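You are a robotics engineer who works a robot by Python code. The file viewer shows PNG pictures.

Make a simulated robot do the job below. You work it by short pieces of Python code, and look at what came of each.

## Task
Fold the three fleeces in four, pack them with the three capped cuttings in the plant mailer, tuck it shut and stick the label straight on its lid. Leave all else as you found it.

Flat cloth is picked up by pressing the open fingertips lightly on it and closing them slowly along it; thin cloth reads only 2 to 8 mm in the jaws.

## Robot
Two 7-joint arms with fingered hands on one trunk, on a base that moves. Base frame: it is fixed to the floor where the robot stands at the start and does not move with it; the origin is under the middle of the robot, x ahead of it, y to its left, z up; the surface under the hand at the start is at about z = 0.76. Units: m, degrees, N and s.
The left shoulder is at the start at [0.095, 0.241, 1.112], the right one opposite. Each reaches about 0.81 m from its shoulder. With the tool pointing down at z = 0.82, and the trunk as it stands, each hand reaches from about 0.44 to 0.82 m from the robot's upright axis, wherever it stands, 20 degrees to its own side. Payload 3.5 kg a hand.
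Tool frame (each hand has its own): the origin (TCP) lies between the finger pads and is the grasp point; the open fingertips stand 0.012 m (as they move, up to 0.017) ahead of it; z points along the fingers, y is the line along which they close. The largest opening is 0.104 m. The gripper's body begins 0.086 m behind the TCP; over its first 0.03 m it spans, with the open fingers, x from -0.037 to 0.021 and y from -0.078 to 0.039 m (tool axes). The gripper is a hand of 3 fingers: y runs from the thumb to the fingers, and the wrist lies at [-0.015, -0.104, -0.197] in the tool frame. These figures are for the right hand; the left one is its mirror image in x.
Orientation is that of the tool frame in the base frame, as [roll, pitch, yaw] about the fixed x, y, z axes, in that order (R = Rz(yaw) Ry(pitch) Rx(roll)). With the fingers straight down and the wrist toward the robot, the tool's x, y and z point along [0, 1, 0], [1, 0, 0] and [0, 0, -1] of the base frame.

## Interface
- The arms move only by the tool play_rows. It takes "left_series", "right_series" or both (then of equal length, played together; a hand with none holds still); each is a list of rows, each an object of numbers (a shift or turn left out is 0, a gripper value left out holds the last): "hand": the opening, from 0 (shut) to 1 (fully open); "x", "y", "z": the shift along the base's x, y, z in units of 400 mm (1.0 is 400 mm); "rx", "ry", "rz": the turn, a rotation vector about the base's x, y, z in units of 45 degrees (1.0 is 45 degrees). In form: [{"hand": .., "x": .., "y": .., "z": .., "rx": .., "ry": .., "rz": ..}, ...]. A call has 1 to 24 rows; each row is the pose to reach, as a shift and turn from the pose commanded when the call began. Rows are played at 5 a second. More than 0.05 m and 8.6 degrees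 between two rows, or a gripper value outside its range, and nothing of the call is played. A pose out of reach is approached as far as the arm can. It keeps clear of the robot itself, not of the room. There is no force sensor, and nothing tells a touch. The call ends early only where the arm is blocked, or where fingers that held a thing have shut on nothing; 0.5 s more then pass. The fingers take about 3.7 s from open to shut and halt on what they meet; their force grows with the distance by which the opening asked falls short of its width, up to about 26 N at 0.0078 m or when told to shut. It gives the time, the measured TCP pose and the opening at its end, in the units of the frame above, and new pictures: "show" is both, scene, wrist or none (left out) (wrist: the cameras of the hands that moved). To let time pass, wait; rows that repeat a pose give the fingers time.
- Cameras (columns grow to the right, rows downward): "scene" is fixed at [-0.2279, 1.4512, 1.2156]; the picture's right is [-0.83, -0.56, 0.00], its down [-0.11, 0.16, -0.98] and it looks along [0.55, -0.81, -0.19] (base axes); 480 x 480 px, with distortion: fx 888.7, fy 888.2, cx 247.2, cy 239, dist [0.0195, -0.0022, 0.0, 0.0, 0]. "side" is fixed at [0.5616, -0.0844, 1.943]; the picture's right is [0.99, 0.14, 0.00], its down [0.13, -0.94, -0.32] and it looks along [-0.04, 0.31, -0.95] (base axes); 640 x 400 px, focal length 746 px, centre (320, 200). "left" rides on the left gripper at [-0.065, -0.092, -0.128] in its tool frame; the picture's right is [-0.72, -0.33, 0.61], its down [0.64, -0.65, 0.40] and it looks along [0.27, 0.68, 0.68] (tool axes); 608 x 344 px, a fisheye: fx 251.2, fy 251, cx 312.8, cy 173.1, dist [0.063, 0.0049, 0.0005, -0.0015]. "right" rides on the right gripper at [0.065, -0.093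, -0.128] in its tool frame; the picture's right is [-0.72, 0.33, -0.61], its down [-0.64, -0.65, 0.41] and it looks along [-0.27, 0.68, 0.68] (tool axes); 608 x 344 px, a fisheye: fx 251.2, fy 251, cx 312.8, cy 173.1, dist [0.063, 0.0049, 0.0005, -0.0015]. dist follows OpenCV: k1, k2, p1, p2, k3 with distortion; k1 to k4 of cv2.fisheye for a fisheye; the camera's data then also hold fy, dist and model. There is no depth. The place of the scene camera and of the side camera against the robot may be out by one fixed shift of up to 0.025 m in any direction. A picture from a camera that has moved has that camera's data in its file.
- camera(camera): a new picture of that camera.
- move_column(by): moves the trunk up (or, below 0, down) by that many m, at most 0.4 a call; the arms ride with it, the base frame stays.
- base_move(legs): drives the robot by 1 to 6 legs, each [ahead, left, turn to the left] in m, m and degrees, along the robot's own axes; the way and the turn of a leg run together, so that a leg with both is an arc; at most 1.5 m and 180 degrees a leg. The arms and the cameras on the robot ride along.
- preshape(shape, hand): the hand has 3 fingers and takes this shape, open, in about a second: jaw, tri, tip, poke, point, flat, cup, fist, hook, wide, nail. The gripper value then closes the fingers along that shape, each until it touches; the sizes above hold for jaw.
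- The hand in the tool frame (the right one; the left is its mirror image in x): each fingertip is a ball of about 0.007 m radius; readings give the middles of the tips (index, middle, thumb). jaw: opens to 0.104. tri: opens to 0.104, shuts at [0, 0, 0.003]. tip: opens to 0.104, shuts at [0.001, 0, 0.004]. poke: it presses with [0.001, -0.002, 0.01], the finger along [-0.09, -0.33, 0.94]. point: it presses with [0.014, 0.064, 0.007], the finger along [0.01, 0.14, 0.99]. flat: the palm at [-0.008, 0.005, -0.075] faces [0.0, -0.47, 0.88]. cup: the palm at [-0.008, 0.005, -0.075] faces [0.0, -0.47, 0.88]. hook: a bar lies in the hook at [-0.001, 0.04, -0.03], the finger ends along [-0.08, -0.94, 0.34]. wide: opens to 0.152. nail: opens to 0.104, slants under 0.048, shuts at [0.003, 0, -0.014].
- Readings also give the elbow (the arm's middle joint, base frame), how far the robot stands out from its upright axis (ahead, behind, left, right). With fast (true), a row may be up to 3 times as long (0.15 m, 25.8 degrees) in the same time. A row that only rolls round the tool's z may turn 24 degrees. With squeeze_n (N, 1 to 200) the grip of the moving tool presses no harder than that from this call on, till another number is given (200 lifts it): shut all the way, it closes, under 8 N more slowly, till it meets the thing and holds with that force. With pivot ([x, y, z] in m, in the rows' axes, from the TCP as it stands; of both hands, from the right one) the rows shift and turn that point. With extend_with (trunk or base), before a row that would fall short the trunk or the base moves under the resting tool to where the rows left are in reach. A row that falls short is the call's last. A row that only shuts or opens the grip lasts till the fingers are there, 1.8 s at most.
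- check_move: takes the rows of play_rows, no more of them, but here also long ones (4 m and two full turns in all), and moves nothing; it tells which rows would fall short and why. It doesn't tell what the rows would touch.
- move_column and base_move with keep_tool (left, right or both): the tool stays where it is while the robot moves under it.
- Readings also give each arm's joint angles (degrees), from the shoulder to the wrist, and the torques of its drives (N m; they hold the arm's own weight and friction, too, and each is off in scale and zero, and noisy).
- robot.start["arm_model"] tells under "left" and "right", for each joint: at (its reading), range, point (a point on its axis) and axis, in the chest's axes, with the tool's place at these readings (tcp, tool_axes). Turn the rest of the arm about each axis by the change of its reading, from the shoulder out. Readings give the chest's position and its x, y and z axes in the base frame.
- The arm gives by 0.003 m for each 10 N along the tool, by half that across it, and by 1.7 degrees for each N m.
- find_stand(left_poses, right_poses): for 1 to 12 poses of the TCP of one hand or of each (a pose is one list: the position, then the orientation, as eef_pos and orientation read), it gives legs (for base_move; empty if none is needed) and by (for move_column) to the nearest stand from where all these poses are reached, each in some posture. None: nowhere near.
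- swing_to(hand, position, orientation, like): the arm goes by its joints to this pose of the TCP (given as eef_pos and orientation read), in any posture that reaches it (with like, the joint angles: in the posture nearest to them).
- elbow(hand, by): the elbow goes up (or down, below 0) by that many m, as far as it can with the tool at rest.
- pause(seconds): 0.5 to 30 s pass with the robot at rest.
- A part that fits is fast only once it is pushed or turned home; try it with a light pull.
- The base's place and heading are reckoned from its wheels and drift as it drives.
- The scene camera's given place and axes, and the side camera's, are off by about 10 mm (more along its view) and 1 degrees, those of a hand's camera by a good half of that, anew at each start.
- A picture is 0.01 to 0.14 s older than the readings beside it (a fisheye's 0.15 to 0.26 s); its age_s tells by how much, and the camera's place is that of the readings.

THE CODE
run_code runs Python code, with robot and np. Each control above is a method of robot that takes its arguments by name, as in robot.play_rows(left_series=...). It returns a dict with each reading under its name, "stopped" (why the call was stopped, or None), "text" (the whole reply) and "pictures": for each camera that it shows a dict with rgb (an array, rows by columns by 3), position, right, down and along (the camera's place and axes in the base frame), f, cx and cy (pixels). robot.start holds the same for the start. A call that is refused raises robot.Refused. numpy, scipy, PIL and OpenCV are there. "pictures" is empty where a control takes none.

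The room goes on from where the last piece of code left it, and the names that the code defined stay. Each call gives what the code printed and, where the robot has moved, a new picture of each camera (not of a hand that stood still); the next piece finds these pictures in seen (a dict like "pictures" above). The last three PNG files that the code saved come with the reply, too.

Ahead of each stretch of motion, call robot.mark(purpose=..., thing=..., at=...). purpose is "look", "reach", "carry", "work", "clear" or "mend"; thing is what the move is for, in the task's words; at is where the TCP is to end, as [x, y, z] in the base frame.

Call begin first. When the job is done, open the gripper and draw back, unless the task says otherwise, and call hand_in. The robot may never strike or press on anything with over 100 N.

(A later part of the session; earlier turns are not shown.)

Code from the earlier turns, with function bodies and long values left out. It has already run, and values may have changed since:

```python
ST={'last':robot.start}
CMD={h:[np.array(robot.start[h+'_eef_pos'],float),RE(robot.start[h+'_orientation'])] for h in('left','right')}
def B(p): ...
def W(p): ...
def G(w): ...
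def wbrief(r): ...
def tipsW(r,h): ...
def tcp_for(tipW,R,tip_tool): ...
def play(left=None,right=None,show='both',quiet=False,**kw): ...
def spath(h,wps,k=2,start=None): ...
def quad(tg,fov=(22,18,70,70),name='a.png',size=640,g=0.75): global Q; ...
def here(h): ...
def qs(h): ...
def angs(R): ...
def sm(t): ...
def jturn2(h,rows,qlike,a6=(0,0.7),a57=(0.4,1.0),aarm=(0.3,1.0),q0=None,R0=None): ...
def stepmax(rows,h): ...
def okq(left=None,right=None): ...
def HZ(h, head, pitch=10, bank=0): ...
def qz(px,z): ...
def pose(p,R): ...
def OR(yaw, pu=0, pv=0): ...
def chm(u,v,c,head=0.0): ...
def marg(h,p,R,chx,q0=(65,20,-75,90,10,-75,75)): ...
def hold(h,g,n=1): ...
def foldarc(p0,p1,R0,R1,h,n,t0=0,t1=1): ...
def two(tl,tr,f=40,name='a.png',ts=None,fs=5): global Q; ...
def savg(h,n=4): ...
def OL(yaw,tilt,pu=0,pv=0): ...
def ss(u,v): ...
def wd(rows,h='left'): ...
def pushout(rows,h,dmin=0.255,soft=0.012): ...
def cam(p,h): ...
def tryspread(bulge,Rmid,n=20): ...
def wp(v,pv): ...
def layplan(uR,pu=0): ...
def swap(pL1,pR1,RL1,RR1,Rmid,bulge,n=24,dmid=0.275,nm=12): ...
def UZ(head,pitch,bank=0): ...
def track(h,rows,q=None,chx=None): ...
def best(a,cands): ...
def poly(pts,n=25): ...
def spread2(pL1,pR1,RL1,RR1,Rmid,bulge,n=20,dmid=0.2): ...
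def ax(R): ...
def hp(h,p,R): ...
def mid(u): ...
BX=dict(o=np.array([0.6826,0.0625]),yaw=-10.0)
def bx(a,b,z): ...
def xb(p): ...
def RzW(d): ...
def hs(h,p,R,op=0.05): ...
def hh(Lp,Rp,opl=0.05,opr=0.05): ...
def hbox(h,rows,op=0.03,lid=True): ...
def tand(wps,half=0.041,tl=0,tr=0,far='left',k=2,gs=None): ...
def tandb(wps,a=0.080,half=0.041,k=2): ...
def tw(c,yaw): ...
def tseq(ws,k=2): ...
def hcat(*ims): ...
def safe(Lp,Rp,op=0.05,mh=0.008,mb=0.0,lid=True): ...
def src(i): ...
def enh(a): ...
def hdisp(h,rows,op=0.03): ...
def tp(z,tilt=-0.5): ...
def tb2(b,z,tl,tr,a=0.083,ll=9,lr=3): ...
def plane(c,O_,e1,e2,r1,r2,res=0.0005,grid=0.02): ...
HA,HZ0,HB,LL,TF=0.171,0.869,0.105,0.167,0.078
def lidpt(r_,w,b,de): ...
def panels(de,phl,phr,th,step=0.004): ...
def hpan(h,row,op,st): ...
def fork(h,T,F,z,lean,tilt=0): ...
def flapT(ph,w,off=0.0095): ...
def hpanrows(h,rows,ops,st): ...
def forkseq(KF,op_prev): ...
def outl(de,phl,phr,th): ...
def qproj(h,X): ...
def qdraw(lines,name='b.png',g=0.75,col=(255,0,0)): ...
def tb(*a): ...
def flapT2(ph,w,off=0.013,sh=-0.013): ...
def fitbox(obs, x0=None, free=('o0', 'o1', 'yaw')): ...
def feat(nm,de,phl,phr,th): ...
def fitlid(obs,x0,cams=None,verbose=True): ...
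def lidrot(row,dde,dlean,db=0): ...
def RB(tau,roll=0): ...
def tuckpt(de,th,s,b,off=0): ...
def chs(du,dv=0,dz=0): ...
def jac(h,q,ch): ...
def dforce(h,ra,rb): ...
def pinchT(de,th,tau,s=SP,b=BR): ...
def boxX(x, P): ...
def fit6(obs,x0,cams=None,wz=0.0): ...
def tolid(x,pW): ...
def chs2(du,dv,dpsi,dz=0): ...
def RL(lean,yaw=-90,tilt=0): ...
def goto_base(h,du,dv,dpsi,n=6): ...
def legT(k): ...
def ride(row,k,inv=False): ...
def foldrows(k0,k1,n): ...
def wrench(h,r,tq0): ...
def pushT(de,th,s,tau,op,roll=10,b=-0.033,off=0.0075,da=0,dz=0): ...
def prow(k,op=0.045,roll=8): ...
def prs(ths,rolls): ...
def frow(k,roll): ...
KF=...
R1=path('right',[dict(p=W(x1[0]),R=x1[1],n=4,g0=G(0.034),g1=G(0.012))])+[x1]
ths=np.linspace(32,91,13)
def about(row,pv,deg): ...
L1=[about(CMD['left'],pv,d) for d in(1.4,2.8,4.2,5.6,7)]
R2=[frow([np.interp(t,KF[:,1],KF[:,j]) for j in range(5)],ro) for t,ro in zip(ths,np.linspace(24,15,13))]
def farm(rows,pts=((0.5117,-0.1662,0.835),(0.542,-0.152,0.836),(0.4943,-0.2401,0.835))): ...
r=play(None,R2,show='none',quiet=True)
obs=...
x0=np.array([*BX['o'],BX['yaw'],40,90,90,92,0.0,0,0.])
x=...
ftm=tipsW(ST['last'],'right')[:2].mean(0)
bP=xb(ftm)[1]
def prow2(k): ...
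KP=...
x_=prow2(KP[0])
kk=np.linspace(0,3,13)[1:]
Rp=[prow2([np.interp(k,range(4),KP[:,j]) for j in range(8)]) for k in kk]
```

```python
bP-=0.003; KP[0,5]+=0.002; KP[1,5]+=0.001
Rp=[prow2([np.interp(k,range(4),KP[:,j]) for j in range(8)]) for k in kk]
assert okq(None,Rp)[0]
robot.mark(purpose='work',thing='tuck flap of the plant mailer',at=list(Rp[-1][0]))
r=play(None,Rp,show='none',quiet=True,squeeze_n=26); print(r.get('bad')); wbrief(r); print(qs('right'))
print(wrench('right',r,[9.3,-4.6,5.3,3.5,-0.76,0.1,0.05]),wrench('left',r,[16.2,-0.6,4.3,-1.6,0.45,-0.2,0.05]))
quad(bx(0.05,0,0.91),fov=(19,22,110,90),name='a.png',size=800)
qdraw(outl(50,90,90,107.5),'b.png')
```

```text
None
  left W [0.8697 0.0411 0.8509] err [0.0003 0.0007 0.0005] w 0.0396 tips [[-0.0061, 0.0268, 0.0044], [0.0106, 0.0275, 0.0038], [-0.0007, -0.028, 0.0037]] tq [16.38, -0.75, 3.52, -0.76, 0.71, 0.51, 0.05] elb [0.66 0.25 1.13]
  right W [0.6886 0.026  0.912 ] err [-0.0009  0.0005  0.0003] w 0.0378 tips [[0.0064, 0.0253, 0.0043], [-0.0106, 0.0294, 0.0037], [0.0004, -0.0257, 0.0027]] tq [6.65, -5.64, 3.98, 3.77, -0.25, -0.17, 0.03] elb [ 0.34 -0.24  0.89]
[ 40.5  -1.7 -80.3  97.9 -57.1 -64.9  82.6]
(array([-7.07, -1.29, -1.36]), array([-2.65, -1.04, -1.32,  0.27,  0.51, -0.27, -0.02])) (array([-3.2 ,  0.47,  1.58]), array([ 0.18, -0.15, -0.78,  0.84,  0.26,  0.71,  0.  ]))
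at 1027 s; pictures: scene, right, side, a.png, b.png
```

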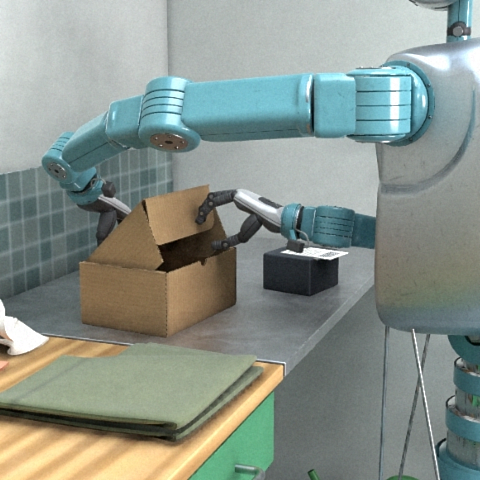

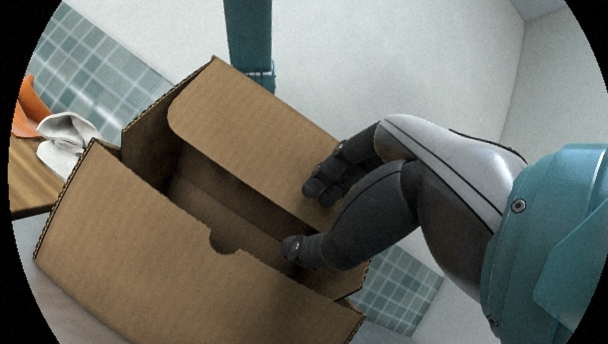

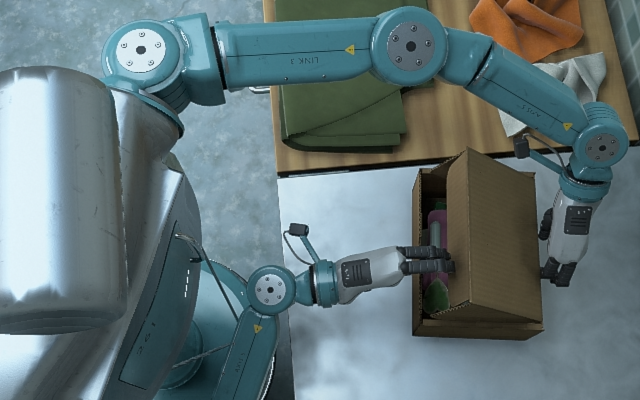

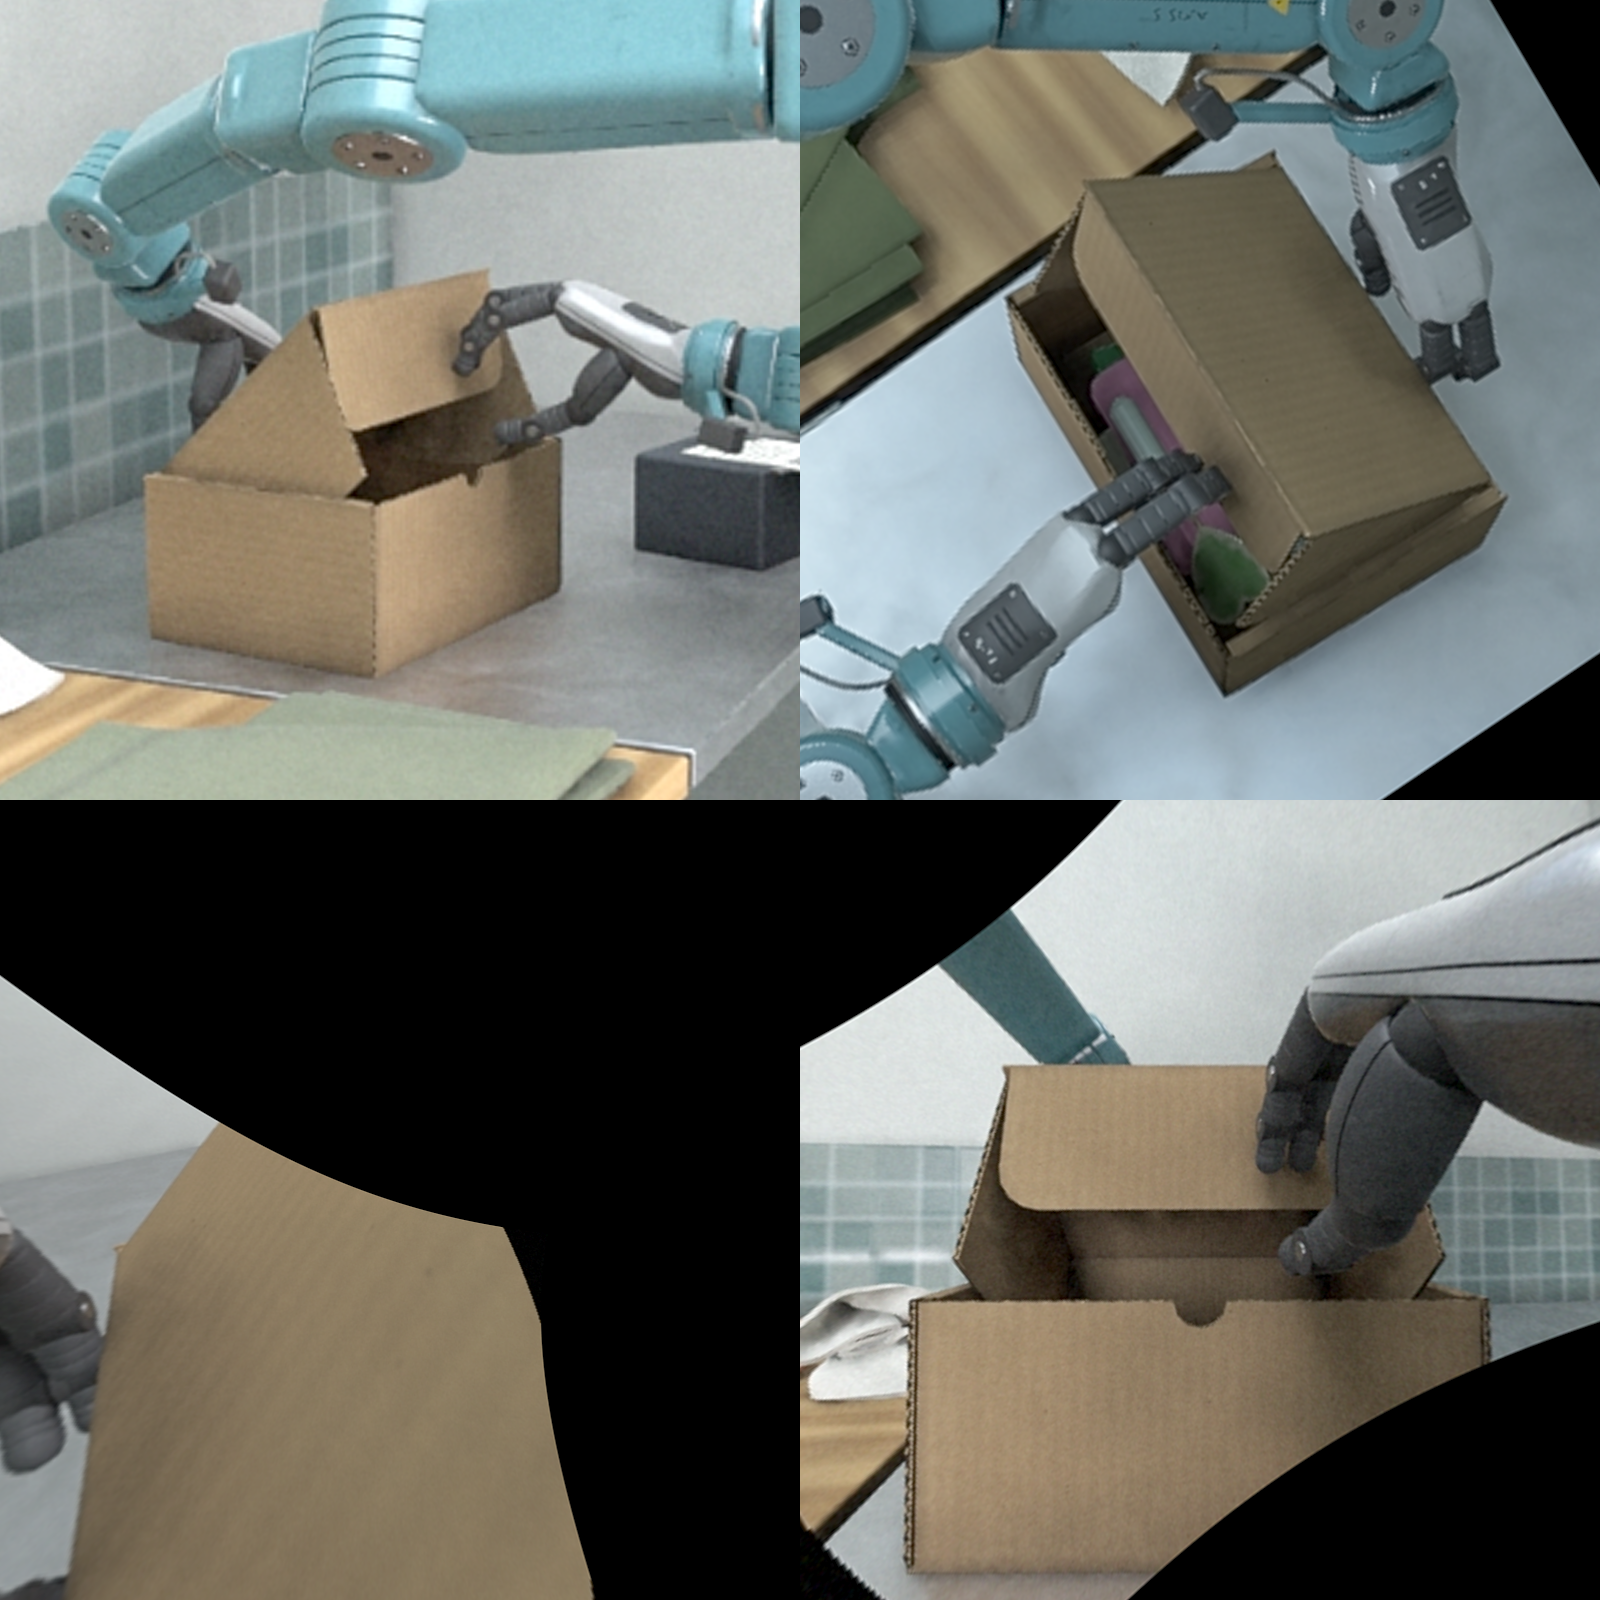

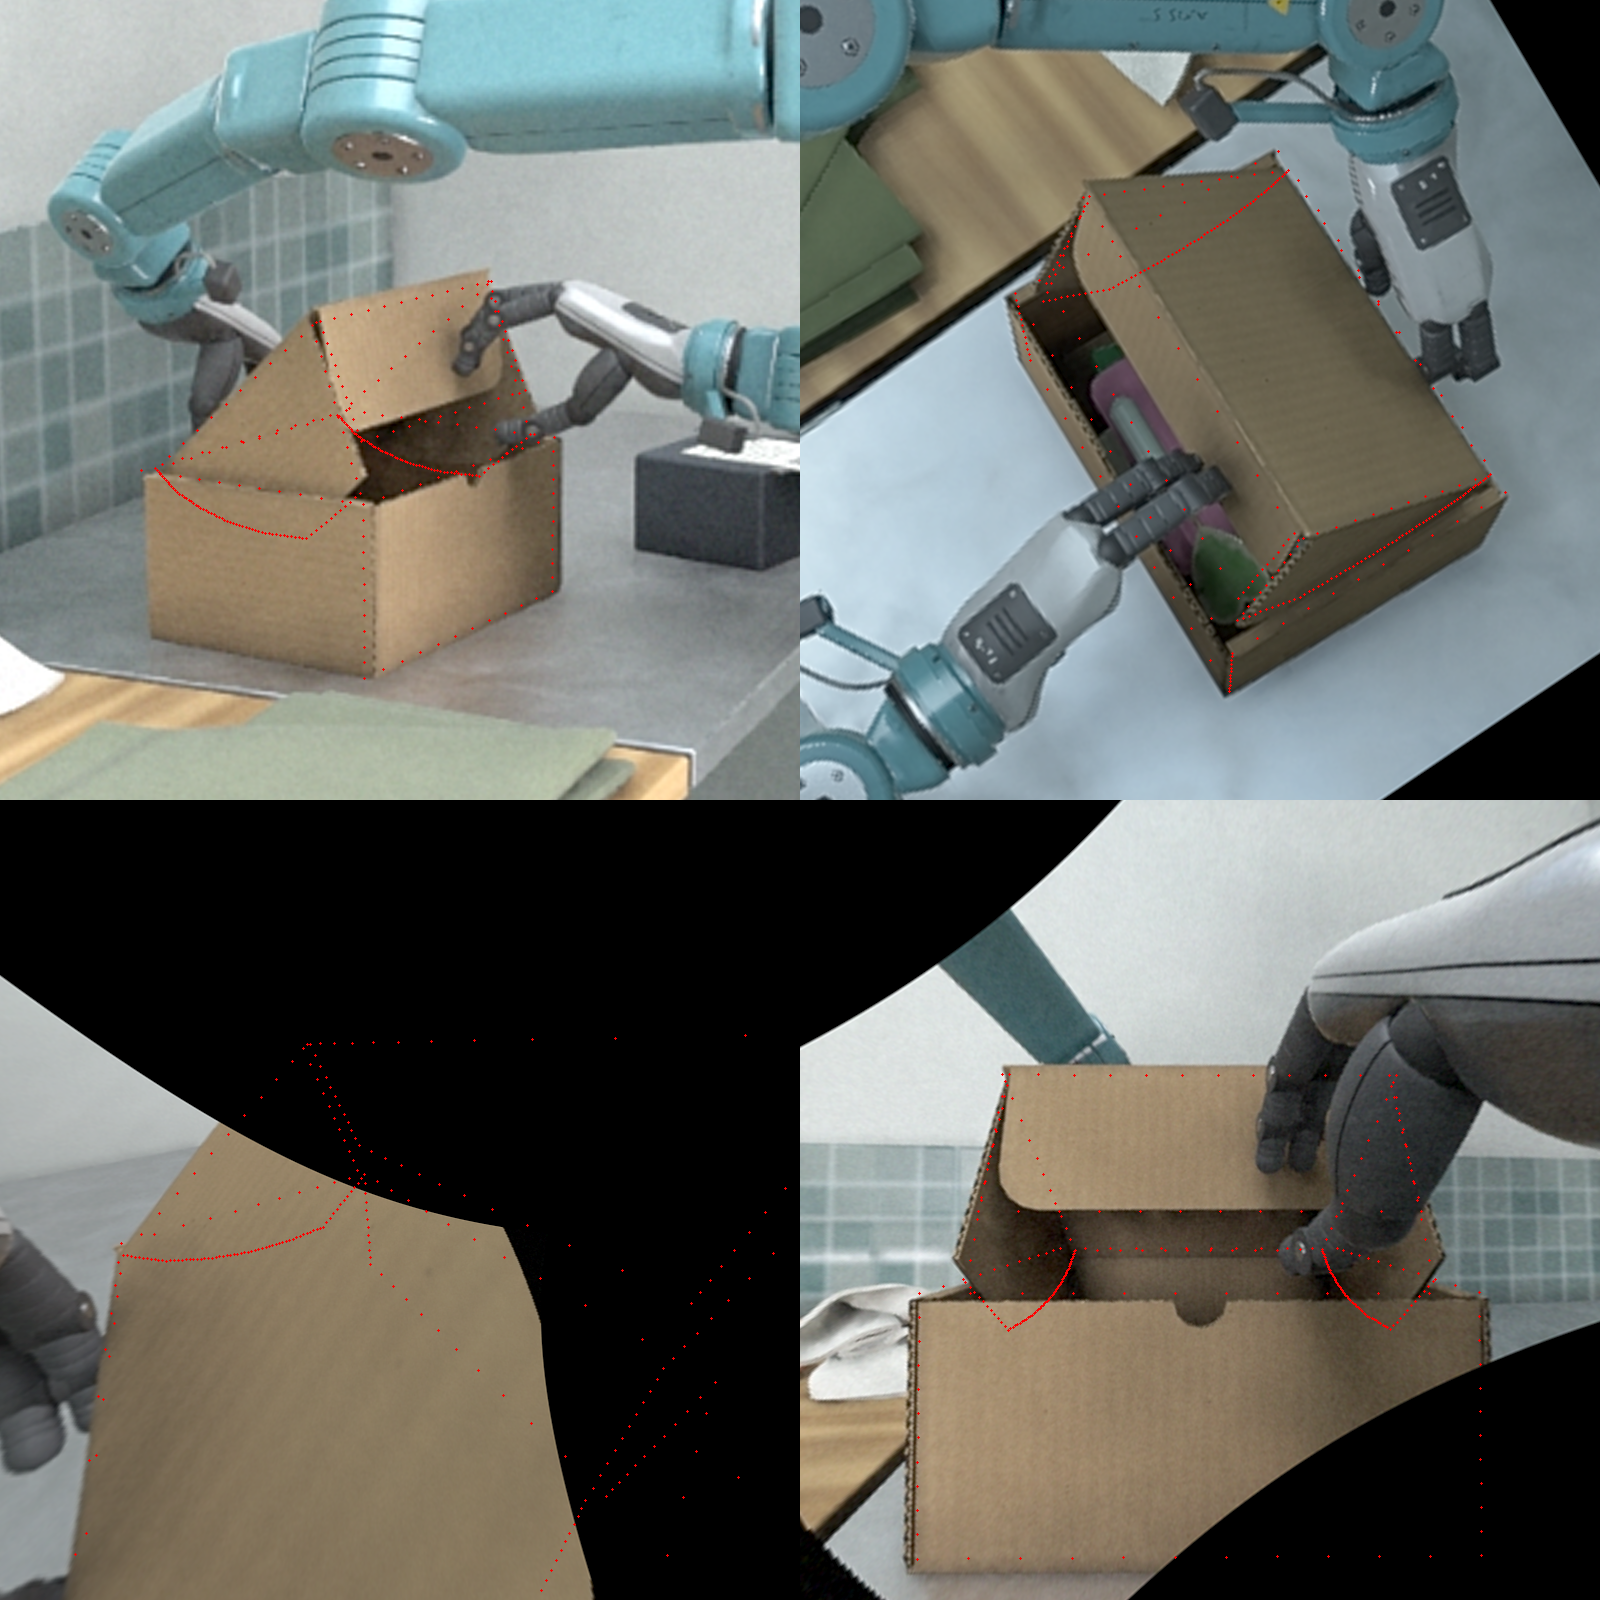

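```python
obs=[('FLt',(375,504)),('FLb',(376,677)),('FRt',(560,438)),('FRb',(560,591)),('BLt',(145,476)),('BLb',(152,638)),('CL',(311,311)),('CR',(488,269)),('E',(380,427)),('E',(470,396)),('DLt',(365,474)),
('FRb',(1226,696)),('BRt',(1507,494)),('BLt',(1275,151)),('CL',(1085,182)),('CR',(1311,537)),('FLt',(1006,299)),('E',(1100,317)),('E',(1160,412)),('E',(1255,557)),
('FLt',(911,1300)),('FRt',(1489,1298)),('FLb',(905,1571)),('CL',(1003,1067)),('E',(1060,1209)),('E',(1300,1210)),('DLt',(955,1258)),('DRt',(1446,1258))]
x0=np.array([*BX['o'],BX['yaw'],48,90,90,115,0.0,0,0.])
for cs in(('scene','side'),('right',),None): x=fit6(obs,x0,cs,wz=3)
for t in tipsW(ST['last'],'right'): print(tolid(x,t))
for t in tipsW(ST['last'],'left'): print(tolid(x,t)['box'])
XF=x.copy()
```

```text
('scene', 'side') o [0.6801 0.0657] yaw -7.6 de 46.6 ph 89 90 th 121.1 z -0.0001 roll -0.0 pitch 0.2 rms 1.65 corner z [np.float64(-0.0), np.float64(-0.0), np.float64(-0.001), np.float64(-0.001)]
('right',) o [0.6789 0.0685] yaw -8.7 de 46.4 ph 89 88 th 132.9 z -0.0004 roll -0.0 pitch 0.1 rms 0.94 corner z [np.float64(-0.0), np.float64(-0.0), np.float64(-0.001), np.float64(-0.0)]
None o [0.6796 0.0664] yaw -7.6 de 46.6 ph 88 88 th 121.7 z -0.0003 roll -0.0 pitch 0.2 rms 1.65 corner z [np.float64(-0.0), np.float64(-0.0), np.float64(-0.001), np.float64(-0.001)]
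{'box': array([ 0.0304, -0.0321,  0.9316]), 'r': np.float64(0.1452), 'w': np.float64(0.0511), 's': np.float64(0.055), 'off': np.float64(0.0083)}
{'box': array([ 0.0344, -0.049 ,  0.9337]), 'r': np.float64(0.1437), 'w': np.float64(0.0468), 's': np.float64(0.0521), 'off': np.float64(0.0048)}
{'box': array([ 0.0016, -0.038 ,  0.8895]), 'r': np.float64(0.1372), 'w': np.float64(0.1015), 's': np.float64(0.1021), 'off': np.float64(0.0279)}
[ 0.1853 -0.0269  0.8477]
[ 0.202  -0.0275  0.8481]
[0.1905 0.0279 0.848 ]
at 1027 s; pictures: none, as the robot has not moved
```

```python
BX['o']=np.array([0.680,0.0664]); BX['yaw']=-7.7
bP=-0.040
def prow3(de,th,s,tau=56,op=0.036,roll=10,off=0.007):
    R_=RB(tau,roll); p=tuckpt(de,th,s,bP,off); return (B(tcp_for(bx(*p),R_,np.array([-0.0025,0.0075+op/2+0.001,0.004]))),R_,None)
print(W(prow3(46.6,121.5,0.0535)[0])-here('right'))
Rp=[prow3(46.6,th,0.054) for th in(116,108,99,92,88)]
print(okq(None,Rp),hbox('right',Rp,0.036,False))
robot.mark(purpose='work',thing='tuck flap of the plant mailer',at=list(Rp[-1][0]))
r=play(None,Rp,show='none',quiet=True); print(r.get('bad')); wbrief(r)
quad(bx(0.05,0,0.91),fov=(19,22,110,90),name='a.png',size=800)
qdraw(outl(46.6,90,90,88),'b.png')
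```

```text
[-0.0013  0.0014  0.0017]
(True, '') [0.013 0.018 0.026 0.032 0.036]
None
  left W [0.8694 0.0409 0.8507] err [0.0001 0.0004 0.0003] w 0.0398 tips [[-0.0061, 0.0268, 0.0044], [0.0106, 0.0275, 0.0038], [-0.0007, -0.028, 0.0037]] tq [16.11, -1.3, 3.54, -1.08, 0.7, 0.57, 0.07] elb [0.66 0.25 1.13]
  right W [0.6622 0.0301 0.9319] err [-0.0006 -0.0002  0.0006] w 0.0382 tips [[0.0064, 0.0253, 0.0043], [-0.0106, 0.0294, 0.0037], [0.0004, -0.0257, 0.0027]] tq [6.74, -6.49, 3.38, 3.85, -0.53, 0.02, 0.11] elb [ 0.33 -0.24  0.89]
at 1029 s; pictures: scene, right, side, a.png, b.png
```

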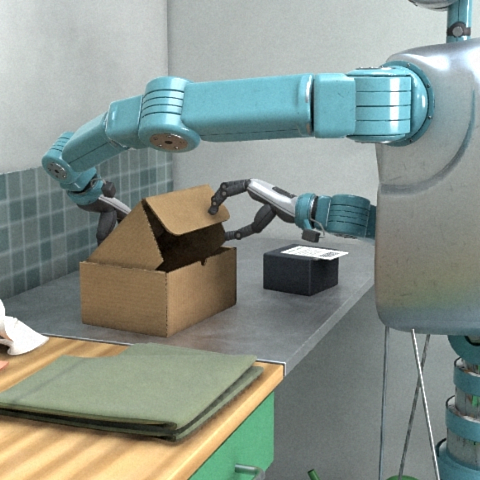

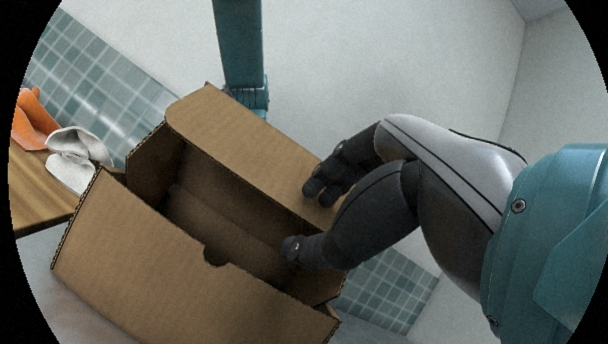

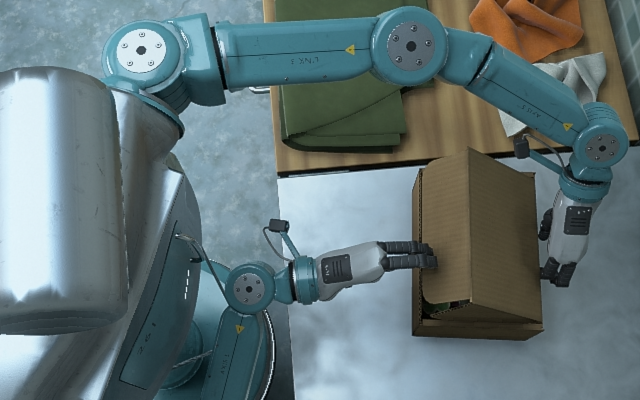

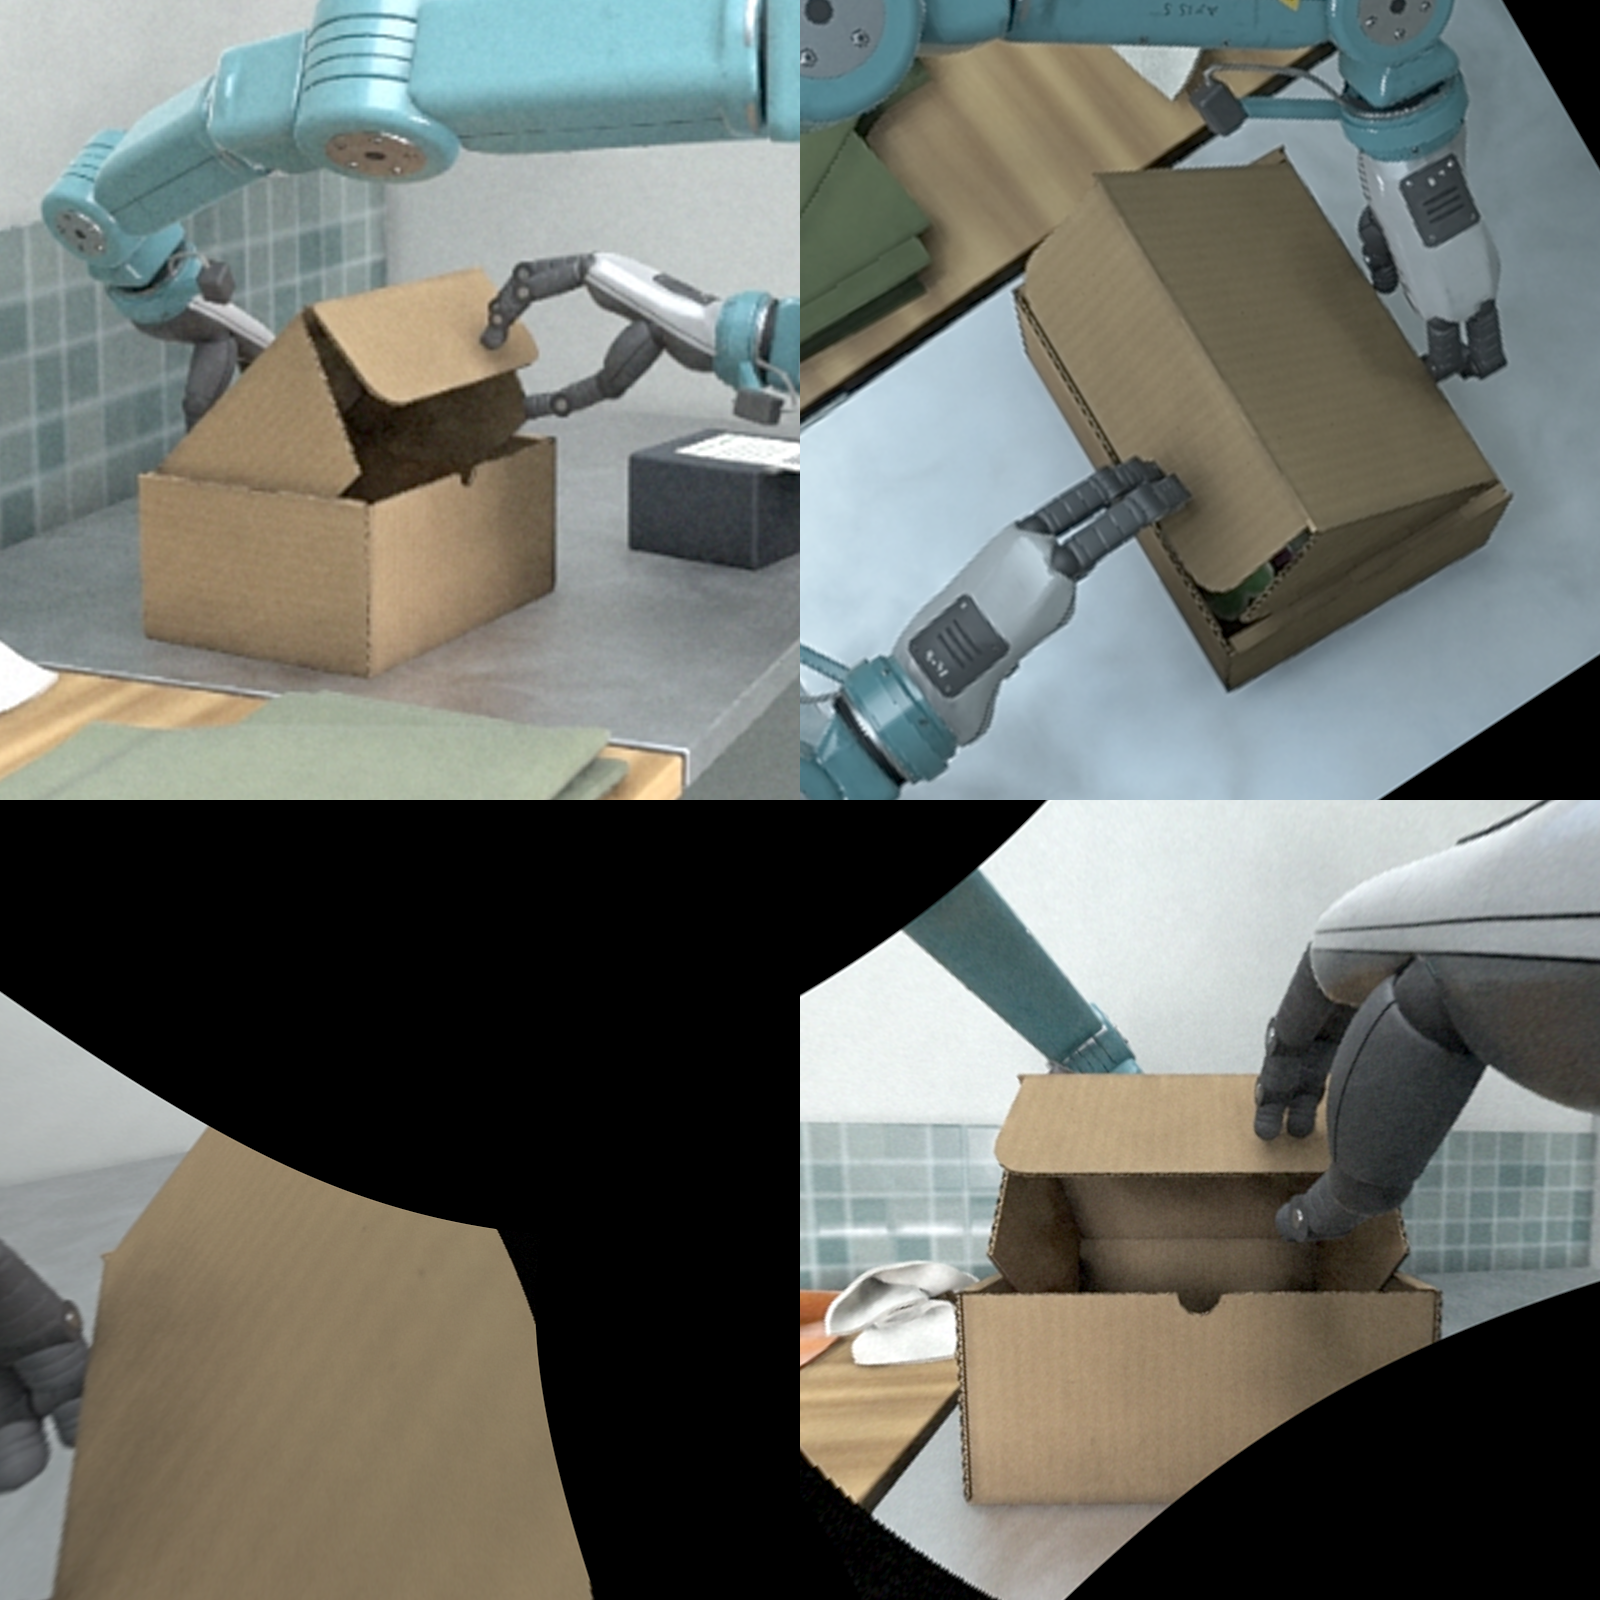

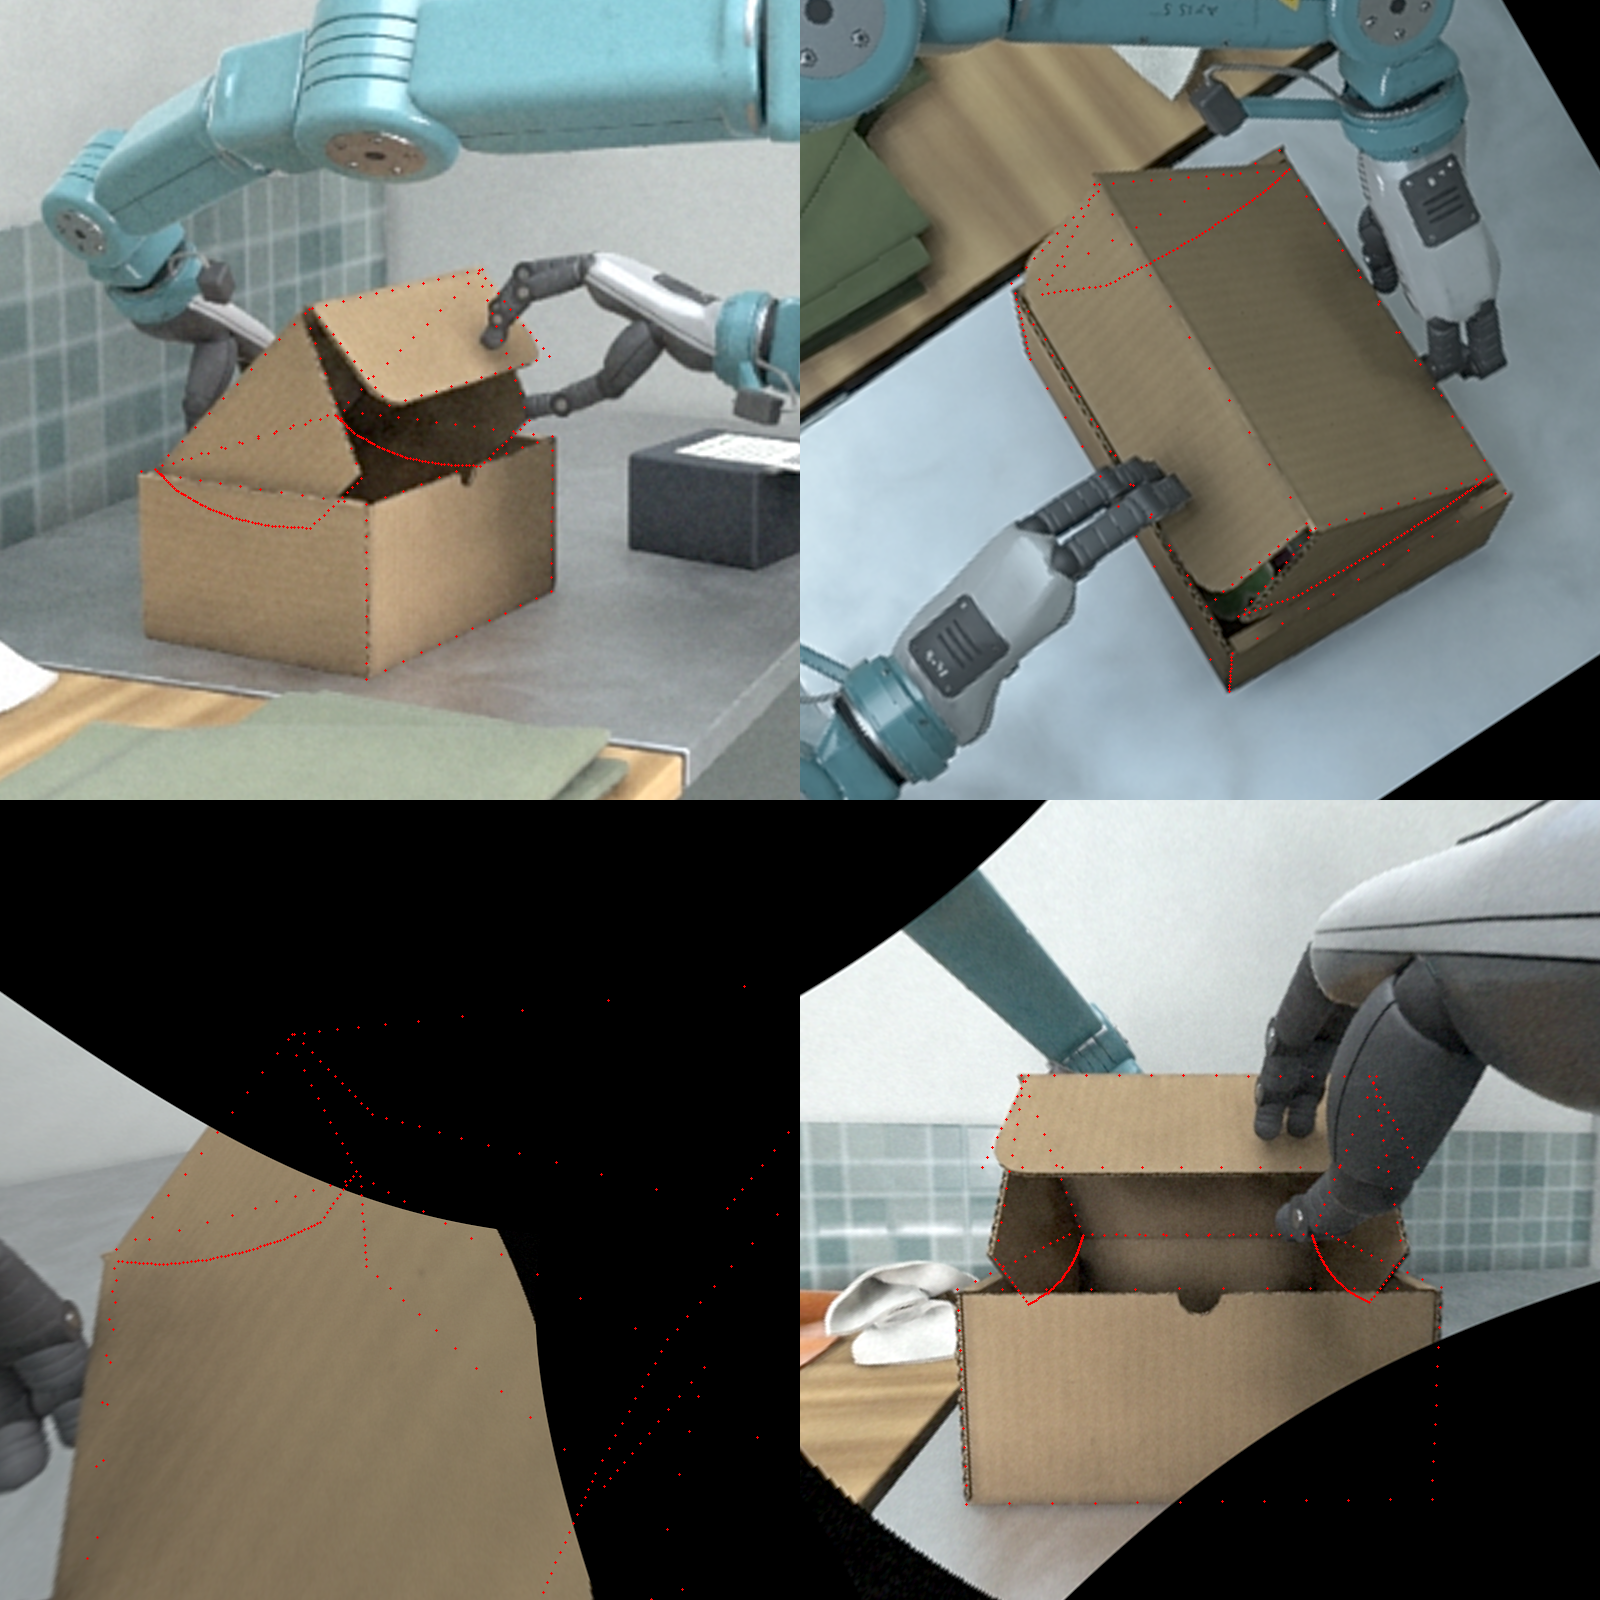

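```python
def lrow(de,r_=0.148,b=0.045,lean=4,op=0.022,h=0.0085):
    R_=RL(lean); p=lidpt(r_,-h,b,de); return (B(tcp_for(bx(*p),R_,np.array([-0.005,0,0.004]))),R_,None)
x1=lrow(46.6,h=0.012)
LA=spath('left',[dict(p=bx(0.192,0.012,0.905),R=RL(0),n=3,g0=G(0.04),g1=G(0.034)),dict(p=np.array(W(x1[0]))+np.array(bx(0.022,0,0.014))-np.array(bx(0,0,0)),R=x1[1],n=5,g0=G(0.034),g1=G(0.022)),dict(p=W(x1[0]),R=x1[1],n=2)],1)
RA=[(CMD['right'][0],CMD['right'][1],None)]*len(LA)
n=7; tt=[0.5*t+0.5*t*t*(3-2*t) for t in np.arange(1,n+1)/n]
LB=[lrow(46.6+9.4*t,h=0.012-0.0035*min(1,3*t)) for t in tt]; RBr=[prow3(46.6+9.4*t,88+24*t,0.054-0.008*t) for t in tt]
Lp=LA+LB; Rp=RA+RBr
print(okq(Lp,Rp),stepmax(Lp,'left'),hh(Lp,Rp,0.025,0.036).min(),hpanrows('left',LA,0.03,(46.6,90,90,88)),hbox('right',RBr,0.036,False))
print([hpan('left',x_,0.022,(46.6+9.4*t,90,90,100))['lid'] for x_,t in zip(LB,tt)][::2])
for de,s_ in((60,0.044),(64,0.042),(68,0.038),(72,0.03)):
    xr=prow3(de,110,s_); print(de,hbox('right',[xr],0.036,False),hh([lrow(de)],[xr],0.022,0.036),np.round(tuckpt(de,108,TF,0),4),np.round(tuckpt(de,110,s_,0,0.007),4))
for t in track('left',Lp+[lrow(d) for d in(65,75,85,90)])[9::4]: print(np.round(t[0]),np.round(t[1],4),t[2].round(2),t[3].round(2))
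```

```text
(True, '') (0.8, np.float64(0.027)) 0.041 [0.003 0.011 0.021 0.025 0.025 0.026 0.026 0.024 0.014 0.002] [0.033 0.028 0.022 0.017 0.012 0.009 0.007]
[(0.001, 0), (-0.002, 0), (-0.002, 0), (-0.002, 0)]
60 [0.01] [0.041] [0.0102 0.     0.8762] [0.0118 0.     0.9104]
64 [0.012] [0.04] [0.01  0.    0.865] [0.0095 0.     0.9012]
68 [0.014] [0.037] [0.0107 0.     0.8537] [0.0078 0.     0.8938]
72 [0.01] [0.033] [0.0122 0.     0.8426] [0.0062 0.     0.8904]
[ 135.   58. -131.   97.  -44.   51.  120.] 0.0 [0.59 0.4  1.23] [0.78 0.2  1.18]
[ 135.   60. -133.  101.  -46.   49.  121.] 0.0 [0.59 0.41 1.23] [0.76 0.21 1.17]
[ 134.   62. -135.  106.  -50.   44.  123.] 0.0 [0.58 0.42 1.22] [0.75 0.21 1.14]
at 1029 s; pictures: scene, side
```

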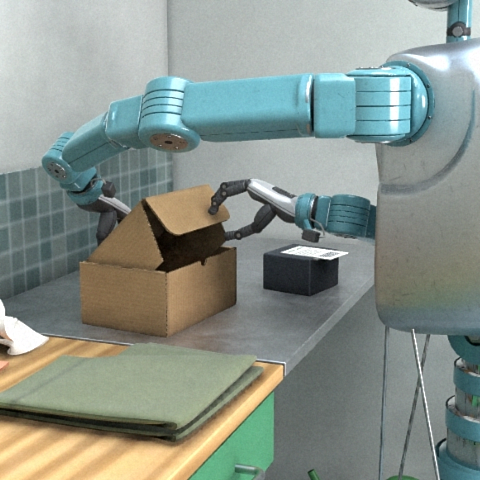

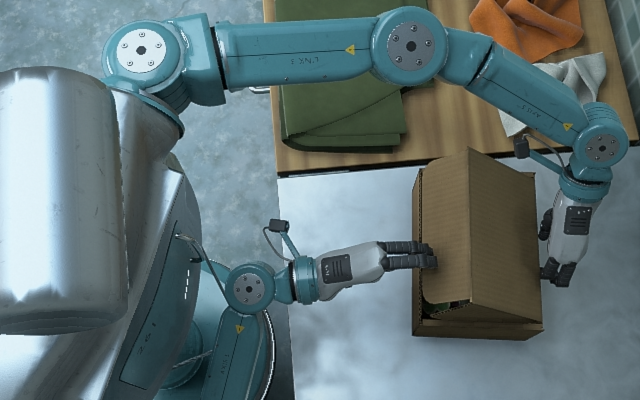

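```python
robot.mark(purpose='reach',thing='lid of the plant mailer',at=list(LA[-1][0]))
r=play(LA,None,show='none',quiet=True); assert not r.get('bad')
robot.mark(purpose='work',thing='tuck flap of the plant mailer',at=list(LB[-1][0]))
r=play(LB,RBr,show='none',quiet=True); print(r.get('bad')); wbrief(r)
quad(bx(0.03,0,0.90),fov=(16,20,100,80),name='a.png',size=800)
qdraw(outl(56,90,90,112),'b.png')
```

```text
None
  left W [0.7437 0.1032 0.9627] err [ 0.0004  0.     -0.0004] w 0.0199 tips [[-0.0059, 0.0176, 0.0041], [0.0119, 0.0174, 0.0044], [0.0002, -0.0191, 0.0033]] tq [10.77, -3.39, 5.3, -0.34, 0.54, -0.04, 0.04] elb [0.58 0.42 1.21]
  right W [0.6721 0.0288 0.8999] err [-0.0004 -0.0002  0.0006] w 0.0379 tips [[0.0064, 0.0253, 0.0043], [-0.0105, 0.0284, 0.0035], [0.0004, -0.0257, 0.0027]] tq [7.89, -6.19, 3.95, 5.3, -0.53, 0.04, 0.05] elb [ 0.33 -0.24  0.89]
at 1034 s; pictures: scene, right, left, side, a.png, b.png
```

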